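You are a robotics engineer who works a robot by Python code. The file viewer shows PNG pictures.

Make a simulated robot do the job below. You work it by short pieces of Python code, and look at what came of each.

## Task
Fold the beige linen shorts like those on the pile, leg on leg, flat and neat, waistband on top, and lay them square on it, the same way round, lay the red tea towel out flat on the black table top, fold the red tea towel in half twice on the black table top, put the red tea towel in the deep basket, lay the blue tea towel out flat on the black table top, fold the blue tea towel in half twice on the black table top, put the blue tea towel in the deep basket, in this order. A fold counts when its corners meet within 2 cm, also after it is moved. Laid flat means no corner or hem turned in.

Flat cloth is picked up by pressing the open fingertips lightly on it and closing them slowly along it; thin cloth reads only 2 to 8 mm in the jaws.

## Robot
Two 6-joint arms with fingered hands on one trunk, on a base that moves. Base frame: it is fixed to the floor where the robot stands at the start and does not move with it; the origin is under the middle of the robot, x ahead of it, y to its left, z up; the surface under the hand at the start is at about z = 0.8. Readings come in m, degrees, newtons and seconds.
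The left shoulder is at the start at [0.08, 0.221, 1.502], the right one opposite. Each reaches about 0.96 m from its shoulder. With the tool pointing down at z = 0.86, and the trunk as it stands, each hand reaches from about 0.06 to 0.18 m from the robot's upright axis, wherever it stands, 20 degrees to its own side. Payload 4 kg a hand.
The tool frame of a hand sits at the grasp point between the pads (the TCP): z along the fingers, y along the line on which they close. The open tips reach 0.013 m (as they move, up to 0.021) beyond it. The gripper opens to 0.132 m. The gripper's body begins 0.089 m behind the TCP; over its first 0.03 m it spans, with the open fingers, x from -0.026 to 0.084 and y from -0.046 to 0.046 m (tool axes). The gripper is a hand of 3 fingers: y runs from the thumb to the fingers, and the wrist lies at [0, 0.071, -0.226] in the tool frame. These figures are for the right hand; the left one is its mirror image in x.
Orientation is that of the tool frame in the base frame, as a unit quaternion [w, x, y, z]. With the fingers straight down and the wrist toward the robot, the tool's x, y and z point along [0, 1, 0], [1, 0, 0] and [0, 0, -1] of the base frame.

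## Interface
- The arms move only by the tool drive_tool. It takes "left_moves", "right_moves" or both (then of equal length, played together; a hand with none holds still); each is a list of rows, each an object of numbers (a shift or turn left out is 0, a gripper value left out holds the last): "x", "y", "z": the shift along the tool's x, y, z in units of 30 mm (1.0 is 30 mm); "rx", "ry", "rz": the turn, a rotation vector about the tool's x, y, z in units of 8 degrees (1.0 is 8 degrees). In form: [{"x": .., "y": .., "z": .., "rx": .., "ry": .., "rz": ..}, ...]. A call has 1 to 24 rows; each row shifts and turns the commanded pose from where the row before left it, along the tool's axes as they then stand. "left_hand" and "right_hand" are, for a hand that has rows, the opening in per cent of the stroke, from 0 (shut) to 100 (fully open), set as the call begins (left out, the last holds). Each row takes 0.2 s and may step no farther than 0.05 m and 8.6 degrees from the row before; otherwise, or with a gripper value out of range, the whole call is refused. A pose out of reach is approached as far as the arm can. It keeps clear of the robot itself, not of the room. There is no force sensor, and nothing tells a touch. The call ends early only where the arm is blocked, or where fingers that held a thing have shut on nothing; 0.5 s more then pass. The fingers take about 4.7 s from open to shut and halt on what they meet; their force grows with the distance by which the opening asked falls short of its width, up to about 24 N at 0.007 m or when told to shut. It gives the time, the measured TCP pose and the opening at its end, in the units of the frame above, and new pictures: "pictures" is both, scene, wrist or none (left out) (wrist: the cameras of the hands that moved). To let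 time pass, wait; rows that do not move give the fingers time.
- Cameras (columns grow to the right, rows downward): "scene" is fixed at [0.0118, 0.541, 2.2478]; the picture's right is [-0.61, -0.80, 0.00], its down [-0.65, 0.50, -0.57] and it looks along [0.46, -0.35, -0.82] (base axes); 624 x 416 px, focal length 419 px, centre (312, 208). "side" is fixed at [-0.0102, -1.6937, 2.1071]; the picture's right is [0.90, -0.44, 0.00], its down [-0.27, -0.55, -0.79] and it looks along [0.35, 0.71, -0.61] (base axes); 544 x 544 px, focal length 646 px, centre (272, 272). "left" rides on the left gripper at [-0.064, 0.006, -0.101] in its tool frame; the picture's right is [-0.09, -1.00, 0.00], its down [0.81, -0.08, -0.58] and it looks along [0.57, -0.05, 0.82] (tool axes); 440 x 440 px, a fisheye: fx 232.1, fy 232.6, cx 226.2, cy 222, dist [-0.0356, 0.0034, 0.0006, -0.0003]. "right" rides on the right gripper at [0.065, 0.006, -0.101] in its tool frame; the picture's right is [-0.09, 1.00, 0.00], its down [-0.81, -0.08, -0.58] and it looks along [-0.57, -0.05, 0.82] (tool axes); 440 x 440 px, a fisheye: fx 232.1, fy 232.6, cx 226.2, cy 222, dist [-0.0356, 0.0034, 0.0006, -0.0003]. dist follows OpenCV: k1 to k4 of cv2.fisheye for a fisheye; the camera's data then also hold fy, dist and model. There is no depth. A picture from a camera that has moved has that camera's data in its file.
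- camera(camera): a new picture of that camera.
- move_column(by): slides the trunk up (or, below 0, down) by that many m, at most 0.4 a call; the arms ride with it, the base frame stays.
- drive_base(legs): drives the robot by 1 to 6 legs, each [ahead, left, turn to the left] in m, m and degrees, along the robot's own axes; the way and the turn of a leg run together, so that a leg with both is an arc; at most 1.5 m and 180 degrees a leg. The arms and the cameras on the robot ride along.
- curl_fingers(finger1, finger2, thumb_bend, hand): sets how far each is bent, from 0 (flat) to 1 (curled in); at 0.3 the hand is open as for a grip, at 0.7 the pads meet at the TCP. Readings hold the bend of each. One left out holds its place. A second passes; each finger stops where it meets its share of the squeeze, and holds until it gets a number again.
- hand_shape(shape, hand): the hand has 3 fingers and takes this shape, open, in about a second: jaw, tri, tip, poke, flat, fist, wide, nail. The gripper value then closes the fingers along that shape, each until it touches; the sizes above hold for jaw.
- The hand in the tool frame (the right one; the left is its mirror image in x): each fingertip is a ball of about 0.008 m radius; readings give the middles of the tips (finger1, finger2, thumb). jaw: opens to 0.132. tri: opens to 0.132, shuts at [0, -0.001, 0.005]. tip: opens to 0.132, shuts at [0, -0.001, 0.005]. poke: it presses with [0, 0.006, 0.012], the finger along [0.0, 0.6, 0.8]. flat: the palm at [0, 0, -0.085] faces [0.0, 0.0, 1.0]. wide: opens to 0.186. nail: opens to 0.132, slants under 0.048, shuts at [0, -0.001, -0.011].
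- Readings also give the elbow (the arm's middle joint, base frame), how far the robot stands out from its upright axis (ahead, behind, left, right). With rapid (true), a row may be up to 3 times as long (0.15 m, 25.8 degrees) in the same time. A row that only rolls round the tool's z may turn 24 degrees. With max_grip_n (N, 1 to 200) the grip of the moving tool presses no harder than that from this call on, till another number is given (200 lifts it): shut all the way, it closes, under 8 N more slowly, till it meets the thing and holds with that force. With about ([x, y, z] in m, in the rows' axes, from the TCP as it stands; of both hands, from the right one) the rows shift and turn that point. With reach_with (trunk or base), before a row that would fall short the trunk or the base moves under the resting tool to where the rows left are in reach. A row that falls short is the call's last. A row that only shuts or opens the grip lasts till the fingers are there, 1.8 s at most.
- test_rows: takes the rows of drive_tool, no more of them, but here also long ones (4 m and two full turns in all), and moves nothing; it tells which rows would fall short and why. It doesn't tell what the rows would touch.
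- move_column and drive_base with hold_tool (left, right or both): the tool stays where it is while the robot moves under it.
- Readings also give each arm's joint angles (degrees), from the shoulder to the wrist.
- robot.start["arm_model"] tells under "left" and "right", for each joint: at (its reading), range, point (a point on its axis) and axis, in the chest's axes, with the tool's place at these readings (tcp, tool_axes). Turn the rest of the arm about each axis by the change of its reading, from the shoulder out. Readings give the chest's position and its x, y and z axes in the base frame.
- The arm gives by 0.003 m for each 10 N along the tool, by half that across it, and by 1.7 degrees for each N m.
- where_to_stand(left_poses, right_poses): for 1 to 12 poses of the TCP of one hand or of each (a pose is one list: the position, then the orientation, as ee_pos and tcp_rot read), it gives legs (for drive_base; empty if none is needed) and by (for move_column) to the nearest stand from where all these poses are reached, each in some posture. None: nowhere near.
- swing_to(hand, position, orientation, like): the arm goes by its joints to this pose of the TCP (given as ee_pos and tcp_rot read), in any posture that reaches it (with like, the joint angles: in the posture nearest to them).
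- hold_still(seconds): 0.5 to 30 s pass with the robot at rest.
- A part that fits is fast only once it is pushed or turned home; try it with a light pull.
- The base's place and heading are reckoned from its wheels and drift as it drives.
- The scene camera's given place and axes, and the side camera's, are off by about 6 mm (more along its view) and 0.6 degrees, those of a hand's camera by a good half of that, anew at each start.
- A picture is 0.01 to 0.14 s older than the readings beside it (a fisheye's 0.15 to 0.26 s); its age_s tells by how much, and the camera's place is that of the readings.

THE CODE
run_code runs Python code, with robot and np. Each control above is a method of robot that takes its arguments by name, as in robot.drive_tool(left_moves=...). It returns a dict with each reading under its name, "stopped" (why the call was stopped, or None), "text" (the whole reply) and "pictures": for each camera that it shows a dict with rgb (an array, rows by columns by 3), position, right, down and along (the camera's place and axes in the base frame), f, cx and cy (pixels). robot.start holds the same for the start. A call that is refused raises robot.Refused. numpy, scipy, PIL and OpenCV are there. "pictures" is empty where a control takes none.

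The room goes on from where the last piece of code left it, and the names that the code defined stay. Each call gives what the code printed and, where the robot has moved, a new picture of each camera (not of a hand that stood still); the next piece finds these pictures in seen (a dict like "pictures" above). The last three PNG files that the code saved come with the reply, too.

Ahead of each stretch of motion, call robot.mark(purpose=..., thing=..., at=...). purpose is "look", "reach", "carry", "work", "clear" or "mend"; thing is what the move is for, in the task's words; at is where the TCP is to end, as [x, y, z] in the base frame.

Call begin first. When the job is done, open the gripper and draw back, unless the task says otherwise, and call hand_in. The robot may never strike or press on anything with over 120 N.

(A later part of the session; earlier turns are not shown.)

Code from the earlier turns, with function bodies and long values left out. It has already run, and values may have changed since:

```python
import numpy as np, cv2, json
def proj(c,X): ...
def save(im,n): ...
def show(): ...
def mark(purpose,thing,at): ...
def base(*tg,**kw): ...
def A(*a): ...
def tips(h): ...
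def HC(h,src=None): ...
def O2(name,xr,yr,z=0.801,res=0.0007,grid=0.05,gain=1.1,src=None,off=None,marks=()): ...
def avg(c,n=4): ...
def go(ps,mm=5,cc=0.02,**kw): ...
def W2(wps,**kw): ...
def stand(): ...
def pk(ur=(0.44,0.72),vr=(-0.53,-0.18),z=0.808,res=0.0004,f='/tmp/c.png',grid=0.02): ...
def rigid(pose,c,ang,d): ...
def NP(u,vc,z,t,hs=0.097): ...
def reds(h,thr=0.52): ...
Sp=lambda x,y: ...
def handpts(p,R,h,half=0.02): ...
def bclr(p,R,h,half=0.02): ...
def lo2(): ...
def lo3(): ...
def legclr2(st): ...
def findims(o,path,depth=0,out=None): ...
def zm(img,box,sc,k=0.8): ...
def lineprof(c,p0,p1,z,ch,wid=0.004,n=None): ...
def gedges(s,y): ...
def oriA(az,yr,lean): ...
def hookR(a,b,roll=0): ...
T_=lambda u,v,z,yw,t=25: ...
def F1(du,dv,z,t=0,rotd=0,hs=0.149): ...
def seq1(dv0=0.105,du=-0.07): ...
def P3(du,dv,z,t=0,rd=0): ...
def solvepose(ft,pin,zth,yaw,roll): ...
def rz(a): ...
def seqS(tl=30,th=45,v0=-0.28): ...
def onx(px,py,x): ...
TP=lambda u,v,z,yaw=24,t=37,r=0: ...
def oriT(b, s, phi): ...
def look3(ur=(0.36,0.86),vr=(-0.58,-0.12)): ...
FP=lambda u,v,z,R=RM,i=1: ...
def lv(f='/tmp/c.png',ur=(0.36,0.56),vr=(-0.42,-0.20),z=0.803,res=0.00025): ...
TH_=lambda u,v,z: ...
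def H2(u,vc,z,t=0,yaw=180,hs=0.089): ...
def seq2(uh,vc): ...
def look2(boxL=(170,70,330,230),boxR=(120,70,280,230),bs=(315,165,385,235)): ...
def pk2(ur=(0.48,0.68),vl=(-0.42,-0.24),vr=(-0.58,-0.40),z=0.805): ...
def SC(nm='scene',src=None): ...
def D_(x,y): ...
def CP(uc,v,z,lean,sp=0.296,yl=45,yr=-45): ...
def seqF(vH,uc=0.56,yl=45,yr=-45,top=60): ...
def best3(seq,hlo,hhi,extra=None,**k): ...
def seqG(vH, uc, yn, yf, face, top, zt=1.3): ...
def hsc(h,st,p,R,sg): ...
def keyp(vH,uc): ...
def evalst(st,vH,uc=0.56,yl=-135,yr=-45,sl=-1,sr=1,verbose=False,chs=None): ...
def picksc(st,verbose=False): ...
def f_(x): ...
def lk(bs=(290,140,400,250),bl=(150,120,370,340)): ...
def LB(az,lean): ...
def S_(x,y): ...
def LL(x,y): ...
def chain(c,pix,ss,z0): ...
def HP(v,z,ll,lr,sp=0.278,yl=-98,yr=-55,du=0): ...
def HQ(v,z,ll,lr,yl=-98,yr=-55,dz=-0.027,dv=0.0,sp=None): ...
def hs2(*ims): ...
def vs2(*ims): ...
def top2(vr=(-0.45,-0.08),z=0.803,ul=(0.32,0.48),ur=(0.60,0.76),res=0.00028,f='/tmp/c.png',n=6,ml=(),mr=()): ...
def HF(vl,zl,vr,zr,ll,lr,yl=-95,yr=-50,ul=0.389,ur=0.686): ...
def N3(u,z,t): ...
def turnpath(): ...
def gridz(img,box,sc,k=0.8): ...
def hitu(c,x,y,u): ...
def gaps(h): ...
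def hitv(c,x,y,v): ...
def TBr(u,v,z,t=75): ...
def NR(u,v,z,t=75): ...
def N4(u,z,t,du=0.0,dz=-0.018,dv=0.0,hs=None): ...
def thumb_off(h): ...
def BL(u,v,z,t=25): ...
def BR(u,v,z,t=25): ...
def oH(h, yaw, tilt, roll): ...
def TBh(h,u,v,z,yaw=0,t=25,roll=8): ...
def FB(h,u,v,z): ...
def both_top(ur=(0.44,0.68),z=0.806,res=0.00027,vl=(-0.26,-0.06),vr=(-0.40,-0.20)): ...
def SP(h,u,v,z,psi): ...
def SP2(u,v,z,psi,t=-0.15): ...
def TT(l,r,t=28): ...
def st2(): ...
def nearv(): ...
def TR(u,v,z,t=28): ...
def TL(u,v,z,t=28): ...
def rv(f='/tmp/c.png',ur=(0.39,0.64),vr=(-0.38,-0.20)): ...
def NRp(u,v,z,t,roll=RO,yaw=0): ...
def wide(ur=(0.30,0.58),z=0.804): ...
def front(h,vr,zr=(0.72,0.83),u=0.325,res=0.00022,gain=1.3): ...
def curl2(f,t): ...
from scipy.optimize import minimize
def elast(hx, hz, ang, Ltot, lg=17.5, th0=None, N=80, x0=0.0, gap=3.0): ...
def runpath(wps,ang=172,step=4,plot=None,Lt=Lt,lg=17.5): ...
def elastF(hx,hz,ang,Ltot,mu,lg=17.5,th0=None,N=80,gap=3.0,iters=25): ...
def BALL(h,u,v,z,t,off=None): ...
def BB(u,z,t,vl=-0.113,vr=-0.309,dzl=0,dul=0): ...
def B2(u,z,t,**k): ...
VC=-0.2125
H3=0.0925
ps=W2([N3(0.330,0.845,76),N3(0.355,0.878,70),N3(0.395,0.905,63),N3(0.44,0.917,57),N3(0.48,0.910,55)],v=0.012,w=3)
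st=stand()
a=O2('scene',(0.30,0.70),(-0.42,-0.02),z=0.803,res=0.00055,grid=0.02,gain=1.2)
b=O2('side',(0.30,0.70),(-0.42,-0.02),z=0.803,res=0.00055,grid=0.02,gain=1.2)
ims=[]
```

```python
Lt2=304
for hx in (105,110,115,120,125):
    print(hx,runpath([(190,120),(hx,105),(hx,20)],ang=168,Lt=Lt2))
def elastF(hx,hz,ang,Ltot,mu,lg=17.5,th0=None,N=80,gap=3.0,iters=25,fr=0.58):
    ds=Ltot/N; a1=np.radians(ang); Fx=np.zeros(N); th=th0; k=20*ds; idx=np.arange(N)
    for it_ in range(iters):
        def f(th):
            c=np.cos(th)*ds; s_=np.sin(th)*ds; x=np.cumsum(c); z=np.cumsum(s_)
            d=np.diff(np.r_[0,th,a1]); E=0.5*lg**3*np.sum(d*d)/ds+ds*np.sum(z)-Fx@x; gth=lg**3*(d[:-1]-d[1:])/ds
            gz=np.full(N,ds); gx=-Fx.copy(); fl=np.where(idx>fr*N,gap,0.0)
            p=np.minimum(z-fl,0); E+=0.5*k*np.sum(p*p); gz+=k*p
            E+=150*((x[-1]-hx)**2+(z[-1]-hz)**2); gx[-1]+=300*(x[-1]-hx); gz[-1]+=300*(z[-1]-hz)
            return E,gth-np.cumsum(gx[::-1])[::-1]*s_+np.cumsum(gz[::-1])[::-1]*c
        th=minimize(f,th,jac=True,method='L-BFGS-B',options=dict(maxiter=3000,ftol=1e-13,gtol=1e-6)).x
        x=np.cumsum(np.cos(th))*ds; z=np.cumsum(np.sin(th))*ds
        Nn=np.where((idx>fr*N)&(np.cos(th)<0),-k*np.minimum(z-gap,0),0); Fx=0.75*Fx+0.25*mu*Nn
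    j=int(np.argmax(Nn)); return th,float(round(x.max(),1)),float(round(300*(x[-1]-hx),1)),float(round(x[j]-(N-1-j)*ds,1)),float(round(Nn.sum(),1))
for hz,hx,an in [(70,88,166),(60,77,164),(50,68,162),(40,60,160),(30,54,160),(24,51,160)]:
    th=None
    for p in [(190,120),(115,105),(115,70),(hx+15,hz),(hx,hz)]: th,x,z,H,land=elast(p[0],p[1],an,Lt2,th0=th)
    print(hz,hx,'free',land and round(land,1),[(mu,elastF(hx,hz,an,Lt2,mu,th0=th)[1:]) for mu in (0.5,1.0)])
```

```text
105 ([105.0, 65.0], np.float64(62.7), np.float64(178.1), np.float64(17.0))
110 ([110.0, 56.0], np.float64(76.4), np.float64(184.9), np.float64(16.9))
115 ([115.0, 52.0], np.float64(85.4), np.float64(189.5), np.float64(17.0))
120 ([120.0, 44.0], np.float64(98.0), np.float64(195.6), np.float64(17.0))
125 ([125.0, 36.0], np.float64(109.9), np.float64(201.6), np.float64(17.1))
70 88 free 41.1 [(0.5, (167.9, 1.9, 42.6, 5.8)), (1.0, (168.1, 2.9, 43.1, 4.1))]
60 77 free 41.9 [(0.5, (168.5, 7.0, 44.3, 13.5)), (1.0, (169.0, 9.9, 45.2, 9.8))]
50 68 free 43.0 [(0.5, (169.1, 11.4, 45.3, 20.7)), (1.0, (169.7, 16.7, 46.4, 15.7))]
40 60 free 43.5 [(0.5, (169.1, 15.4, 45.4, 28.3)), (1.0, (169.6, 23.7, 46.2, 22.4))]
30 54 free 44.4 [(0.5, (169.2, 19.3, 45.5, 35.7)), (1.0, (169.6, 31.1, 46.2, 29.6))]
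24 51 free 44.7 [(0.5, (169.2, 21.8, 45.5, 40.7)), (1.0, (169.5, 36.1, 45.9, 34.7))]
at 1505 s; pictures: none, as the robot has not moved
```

```python
VC=-0.210
mark('work','blue tea towel',(0.484,VC-H3,0.824))
ps=W2([N3(0.60,0.915,50),N3(0.56,0.908,43),N3(0.535,0.893,38)],v=0.012,w=3); go(ps,cc=0.0); print(gaps('left'),gaps('right'))
for c in ('left','right','side','scene'): avg(c,6)
a=O2('left',(0.40,0.56),(-0.22,-0.06),z=0.802,res=0.00022,grid=0.01,gain=1.4); b=O2('right',(0.40,0.56),(-0.37,-0.21),z=0.802,res=0.00022,grid=0.01,gain=1.4); save(hs2(a,b),'/tmp/a.png')
save(np.hstack([zm(seen['side']['rgb'],(150,200,290,330),6,0.9),zm(seen['scene']['rgb'],(290,180,420,310),6,0.9)]),'/tmp/c.png')
```

```text
rows 11 margin (14.6, 'right', 10, [-12.0, 9.0, 91.0, 7.0, -100.0, 8.0]) clear (0.115, 10) jump 3 minj4 80
[0.018  0.0178] [0.0195 0.0178]
at 1508 s; pictures: scene, right, left, side, a.png, c.png
```

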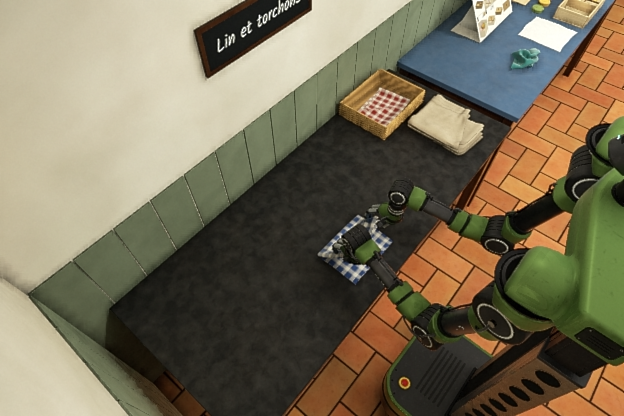

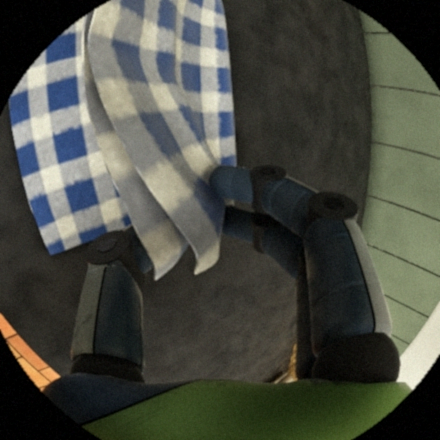

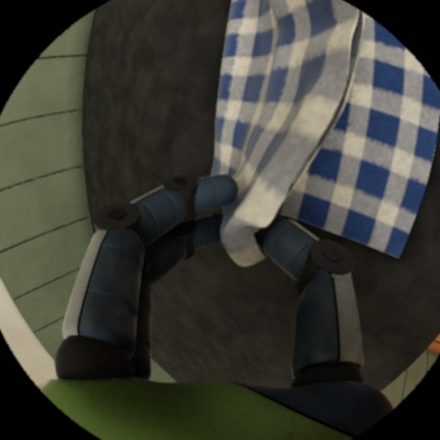

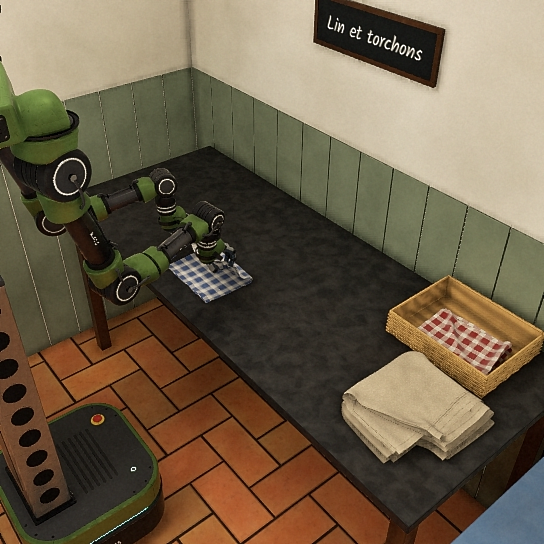

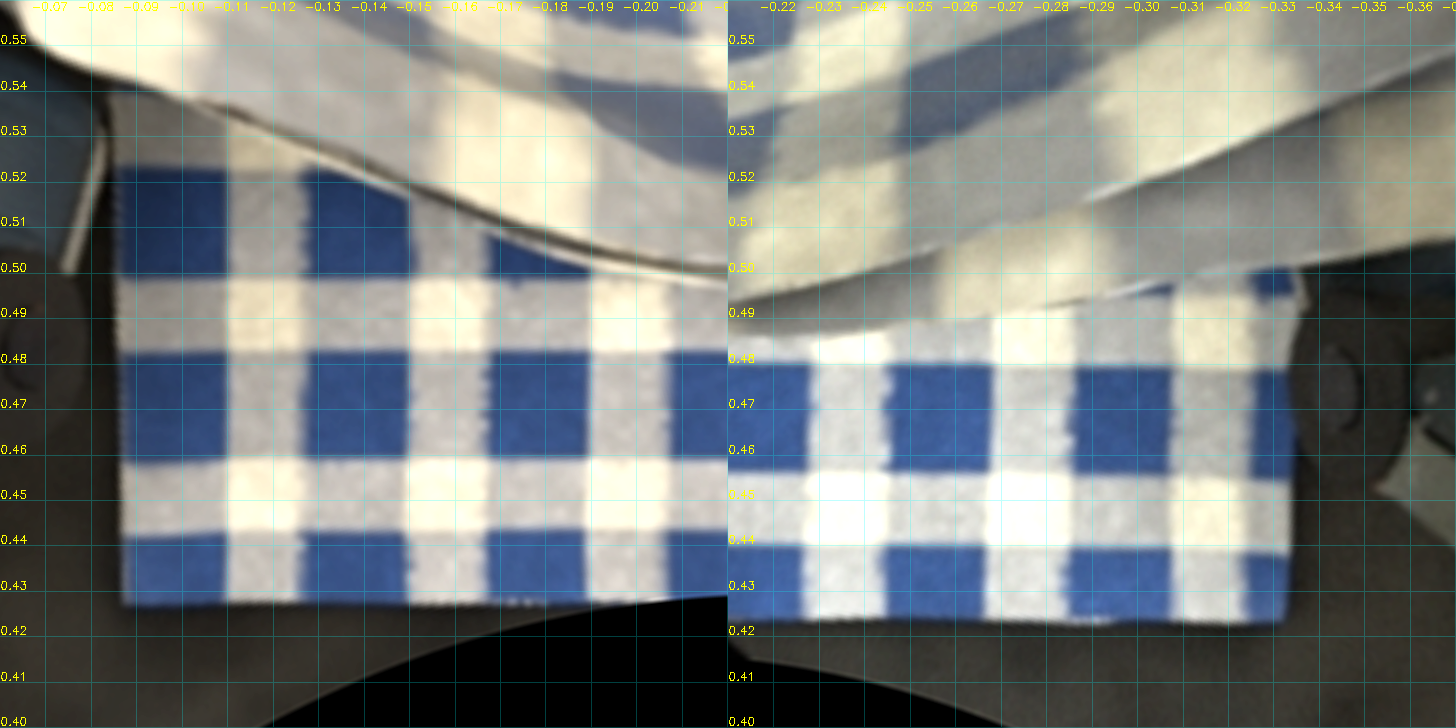

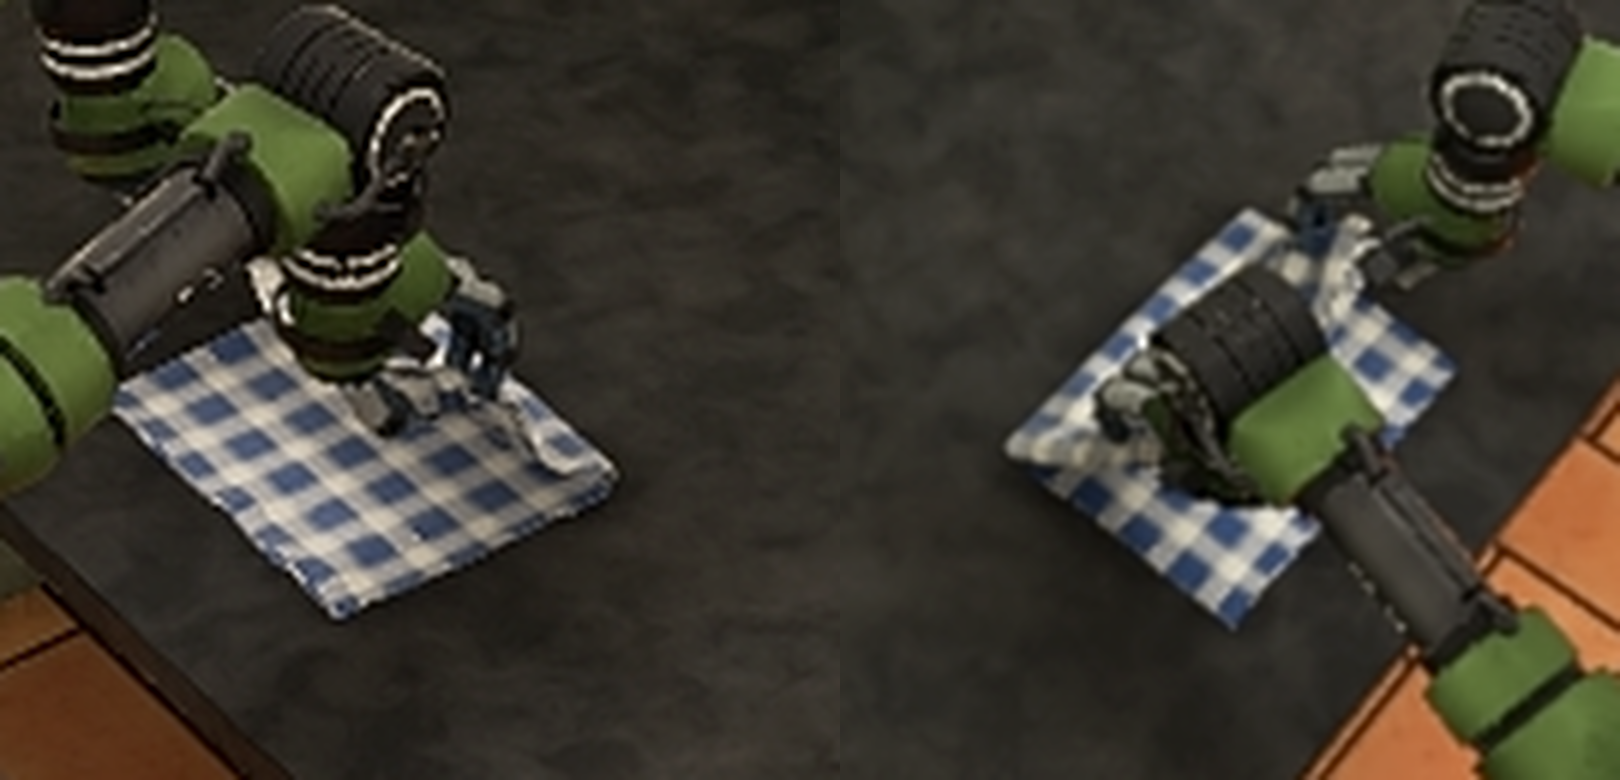

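```python
VC=-0.209
def N5(u,z,t,du=0.004): 
    a,b=NP(u,VC,z,t,H3); return ((a[0]-A(du/2,0,0),a[1]),(b[0]+A(du/2,0,0),b[1]))
ps=W2([N5(0.529,0.884,38),N5(0.525,0.870,37),N5(0.506,0.864,36),N5(0.497,0.854,35),N5(0.490,0.844,35)],v=0.006,w=3); go(ps,cc=0.0); print(gaps('left'),gaps('right'))
for c in ('left','right','side','scene'): avg(c,6)
a=O2('left',(0.40,0.64),(-0.24,-0.05),z=0.805,res=0.00026,grid=0.01,gain=1.2); b=O2('right',(0.40,0.64),(-0.37,-0.18),z=0.805,res=0.00026,grid=0.01,gain=1.2); save(hs2(a,b),'/tmp/a.png')
save(np.hstack([zm(seen['side']['rgb'],(150,200,290,330),6,0.9),zm(seen['scene']['rgb'],(290,180,420,310),6,0.9)]),'/tmp/c.png')
```

```text
rows 14 margin (14.9, 'right', 0, [-12.0, 8.0, 91.0, 7.0, -100.0, 8.0]) clear (0.115, 0) jump 1 minj4 89
[0.018  0.0178] [0.0195 0.0178]
at 1511 s; pictures: scene, right, left, side, a.png, c.png
```

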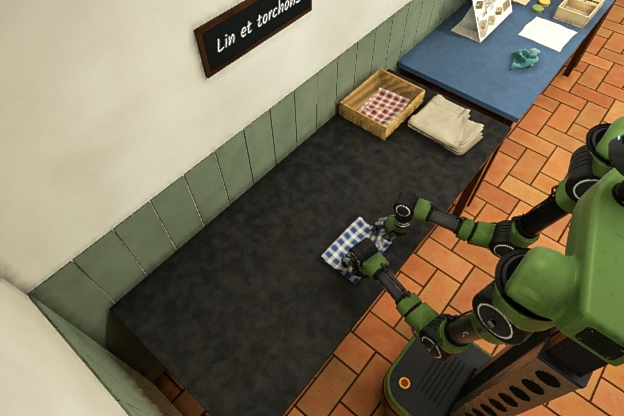

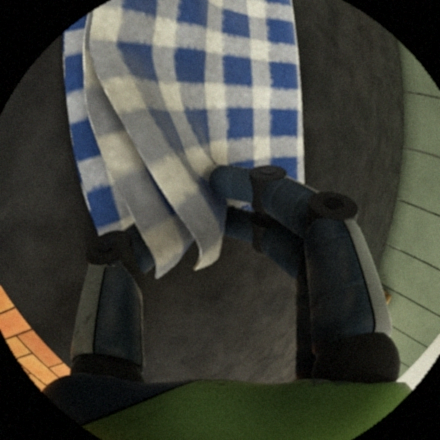

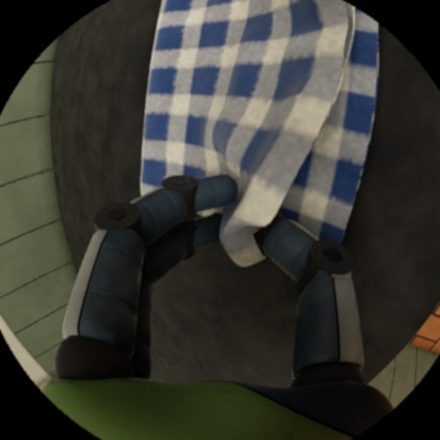

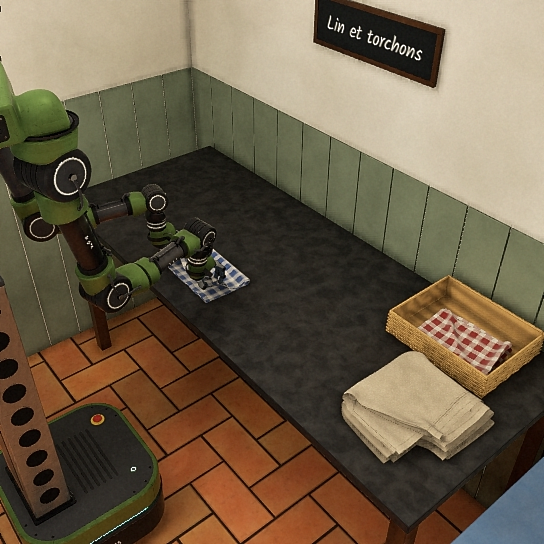

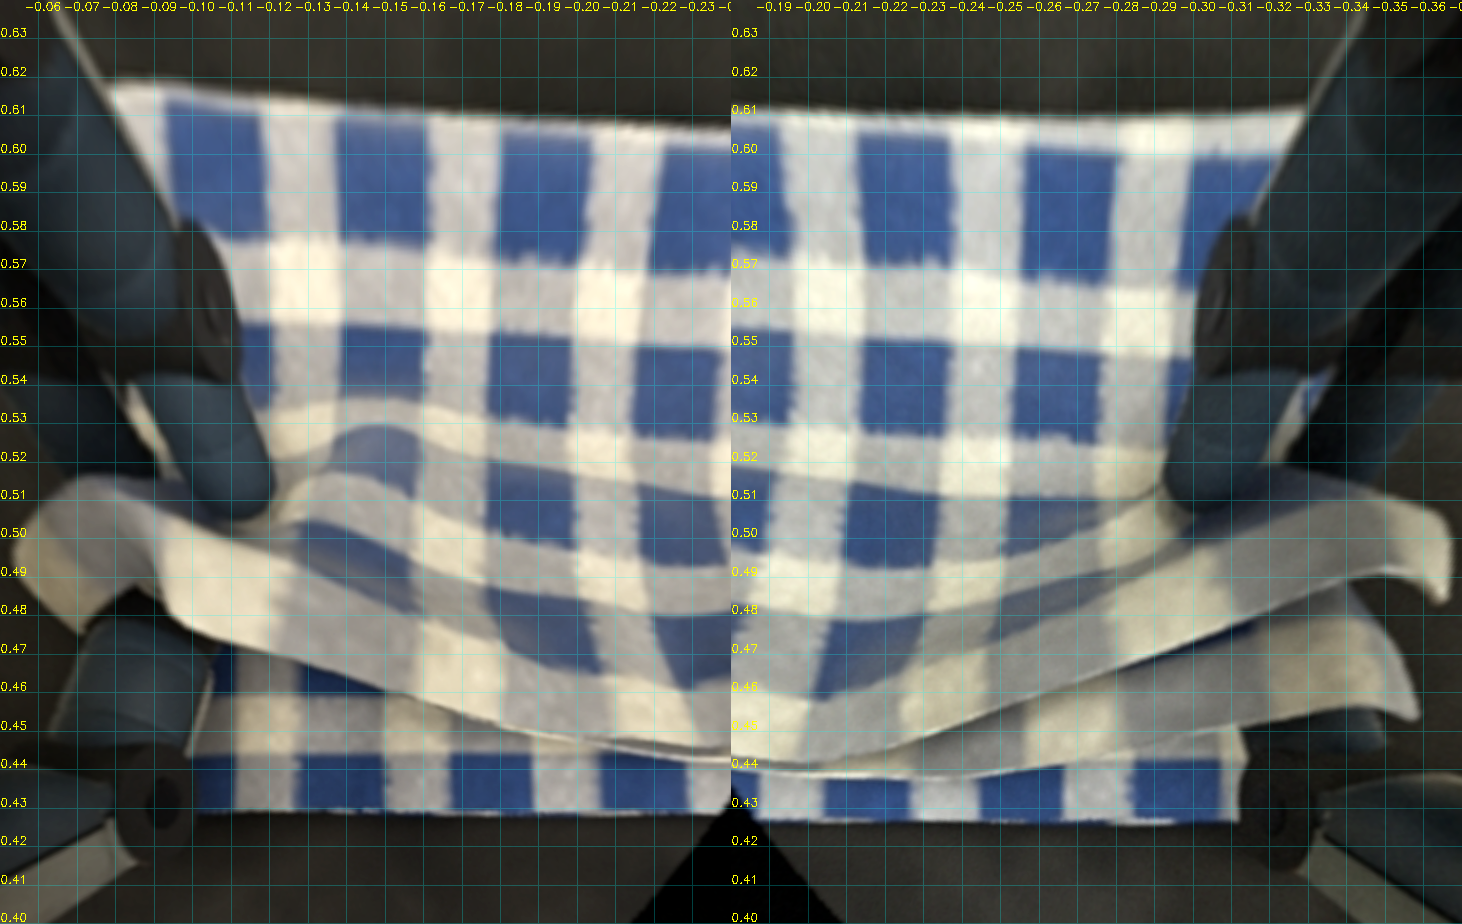

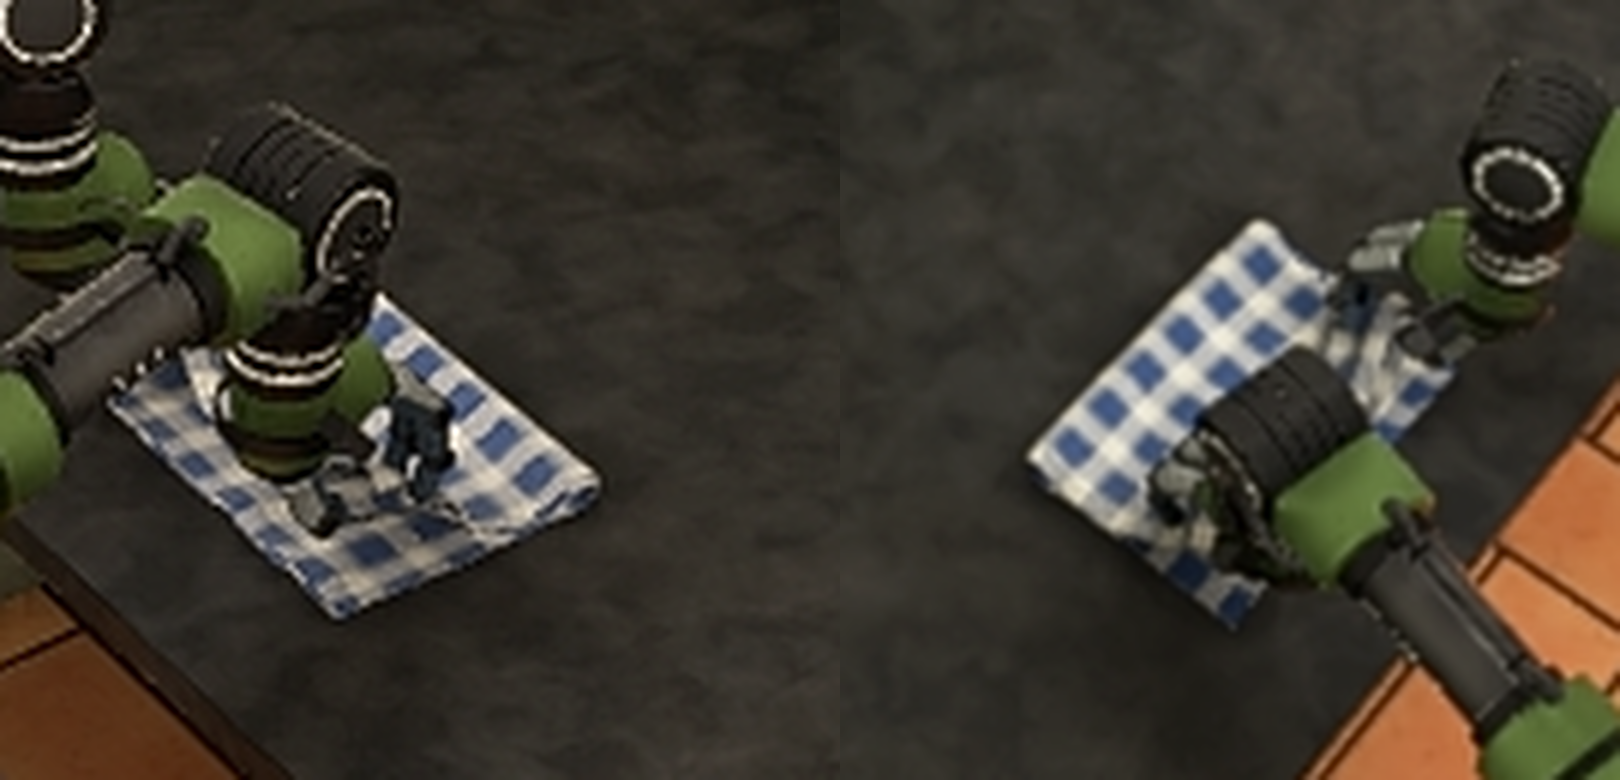

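```python
ps=W2([N5(0.512,0.872,37),N5(0.540,0.900,40),N5(0.570,0.912,42),N5(0.575,0.900,41),N5(0.556,0.882,39),N5(0.535,0.870,37),N5(0.516,0.865,36)],v=0.009,w=3); go(ps,cc=0.0); print(gaps('left'),gaps('right'))
def look2():
    for c in ('left','right','side','scene'): avg(c,6)
    a=O2('left',(0.40,0.64),(-0.24,-0.05),z=0.805,res=0.00026,grid=0.01,gain=1.2); b=O2('right',(0.40,0.64),(-0.37,-0.18),z=0.805,res=0.00026,grid=0.01,gain=1.2); save(hs2(a,b),'/tmp/a.png')
    save(np.hstack([zm(seen['side']['rgb'],(150,200,290,330),6,0.9),zm(seen['scene']['rgb'],(290,180,420,310),6,0.9)]),'/tmp/c.png')
look2()
```

```text
rows 23 margin (15.7, 'right', 7, [-12.0, 8.0, 92.0, 6.0, -99.0, 9.0]) clear (0.115, 0) jump 2 minj4 85
[0.018  0.0178] [0.0195 0.0178]
at 1516 s; pictures: scene, right, left, side, a.png, c.png
```

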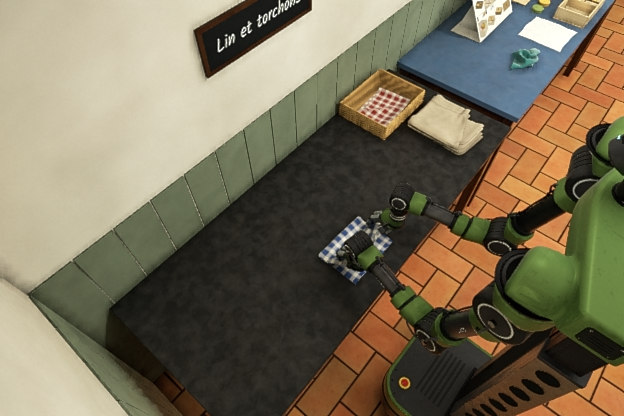

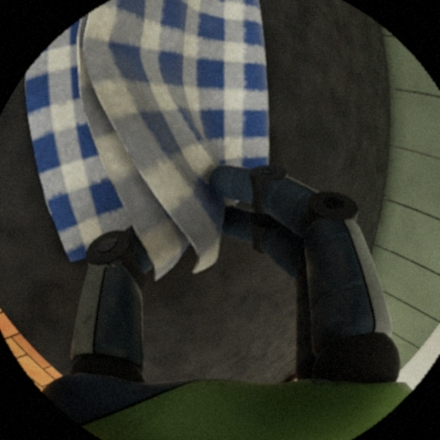

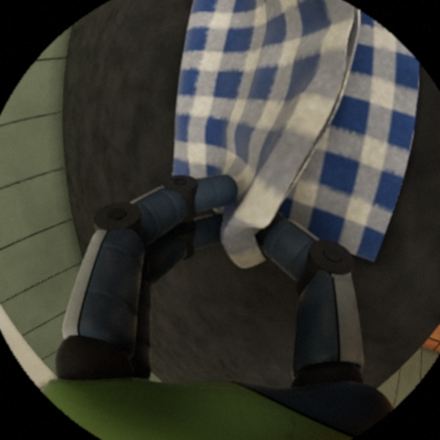

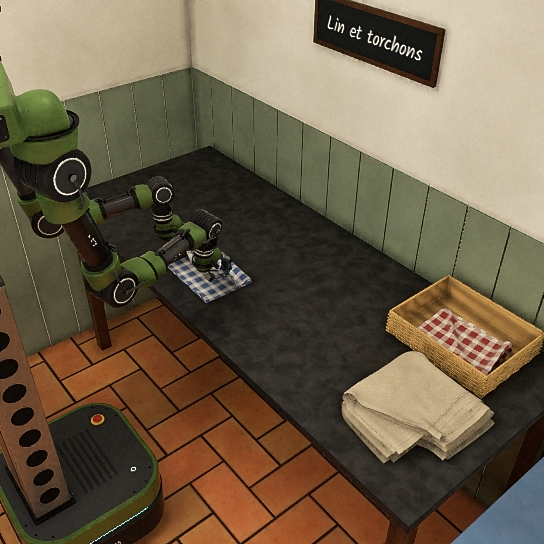

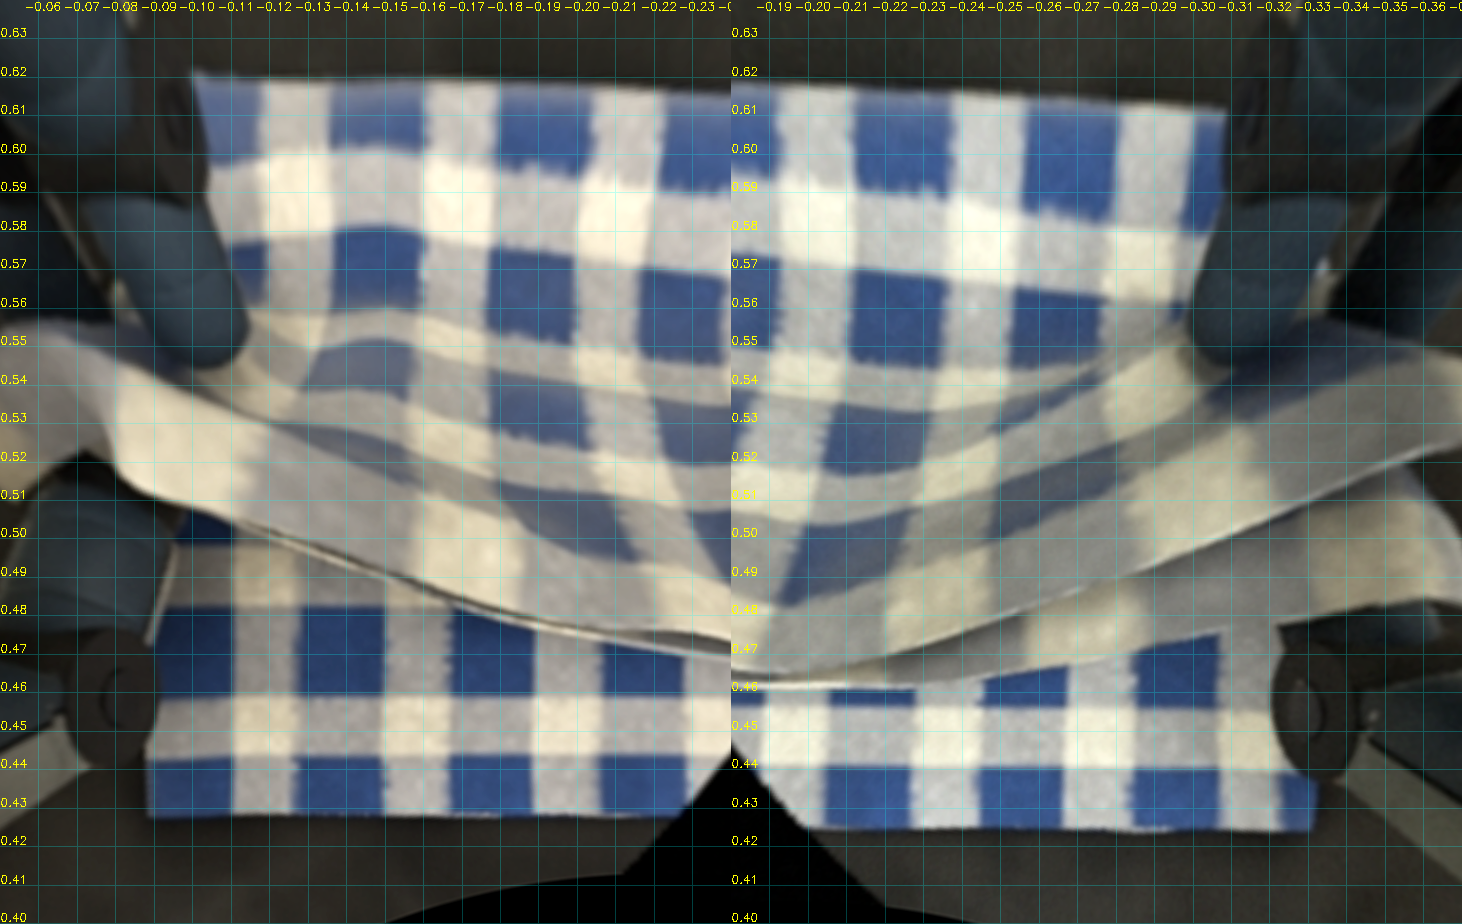

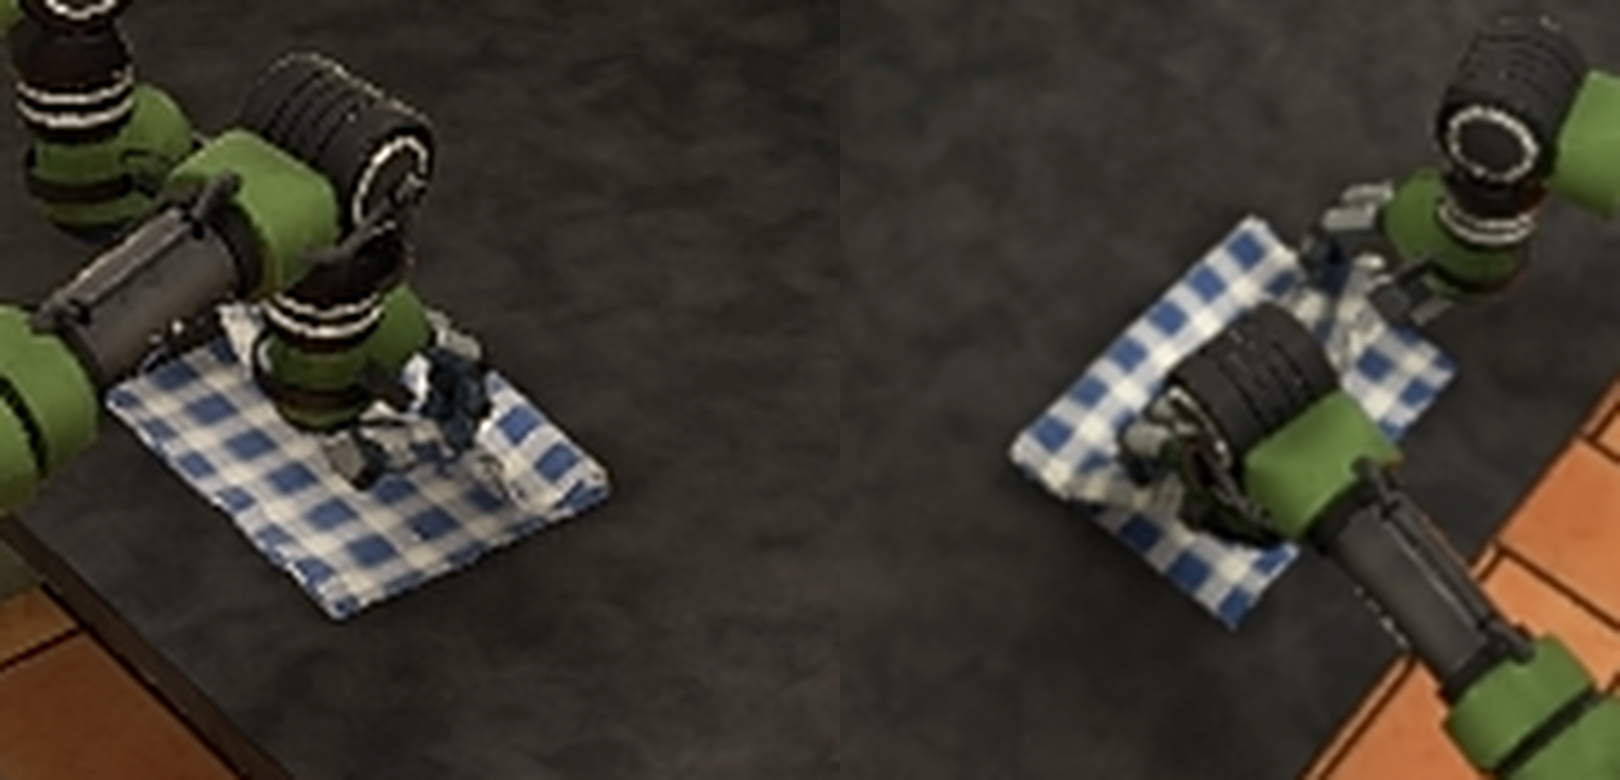

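```python
st2()
print(stand())
look2()
```

```text
left thumb [0.5088, -0.1161, 0.8549] cmd-meas [-0.8, -0.5, 0.9] w 0.0019
right thumb [0.5124, -0.3017, 0.8551] cmd-meas [-0.4, 0.1, 0.4] w 0.0026
(-0.059289045065684824, -0.206751687916931, 0.10000000000000009, 1.4534)
at 1516 s; pictures: a.png, c.png
```

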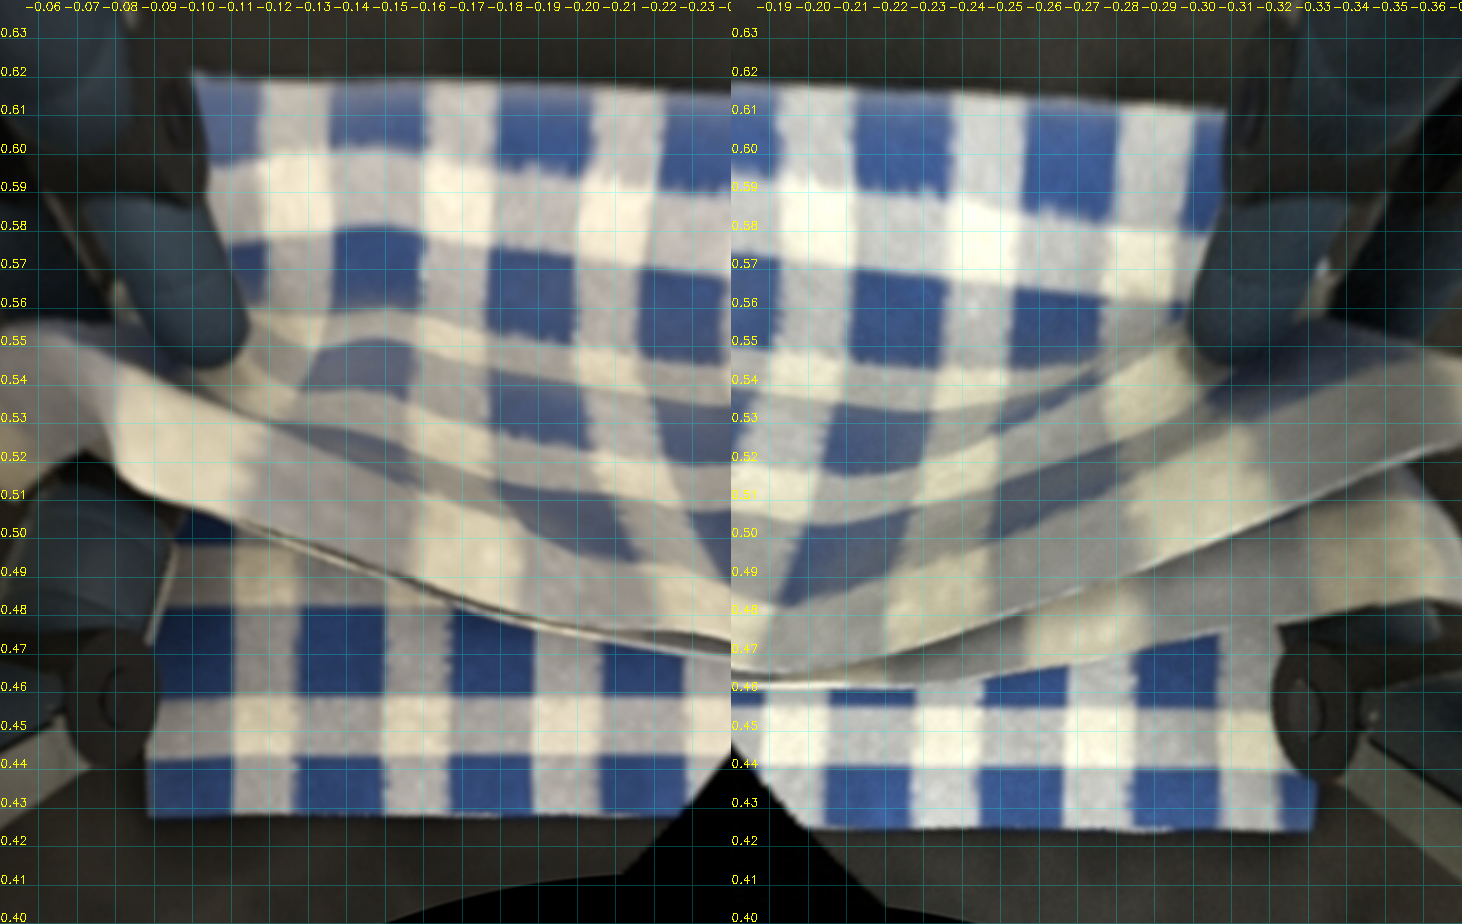

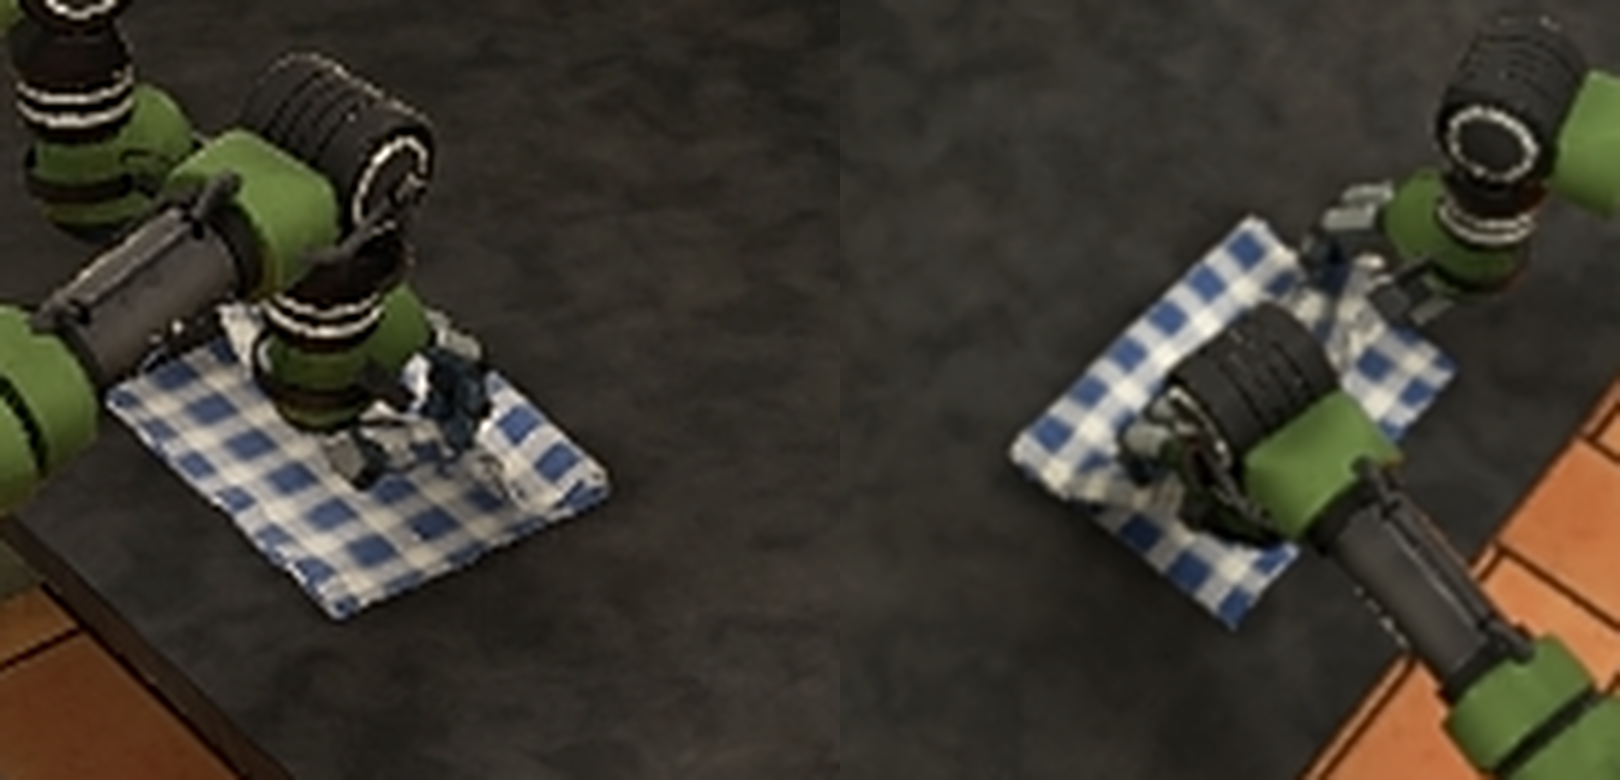

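```python
mark('work','blue tea towel',A(0.485,VC,0.83))
ps=W2([N5(0.507,0.862,36,0.009),N5(0.498,0.853,35,0.010)],v=0.005,w=2)
go(ps,mm=3,cc=0.0)
st2(); look2()
```

```text
rows 7 margin (16.5, 'left', 1, [-14.0, 6.0, 90.0, 7.0, -99.0, 10.0]) clear (0.115, 0) jump 1 minj4 89
left thumb [0.4873, -0.1161, 0.8428] cmd-meas [-0.4, -0.5, 1.1] w 0.0019
right thumb [0.497, -0.3014, 0.8427] cmd-meas [-0.2, -0.2, 0.9] w 0.0026
at 1518 s; pictures: scene, right, left, side, a.png, c.png
```

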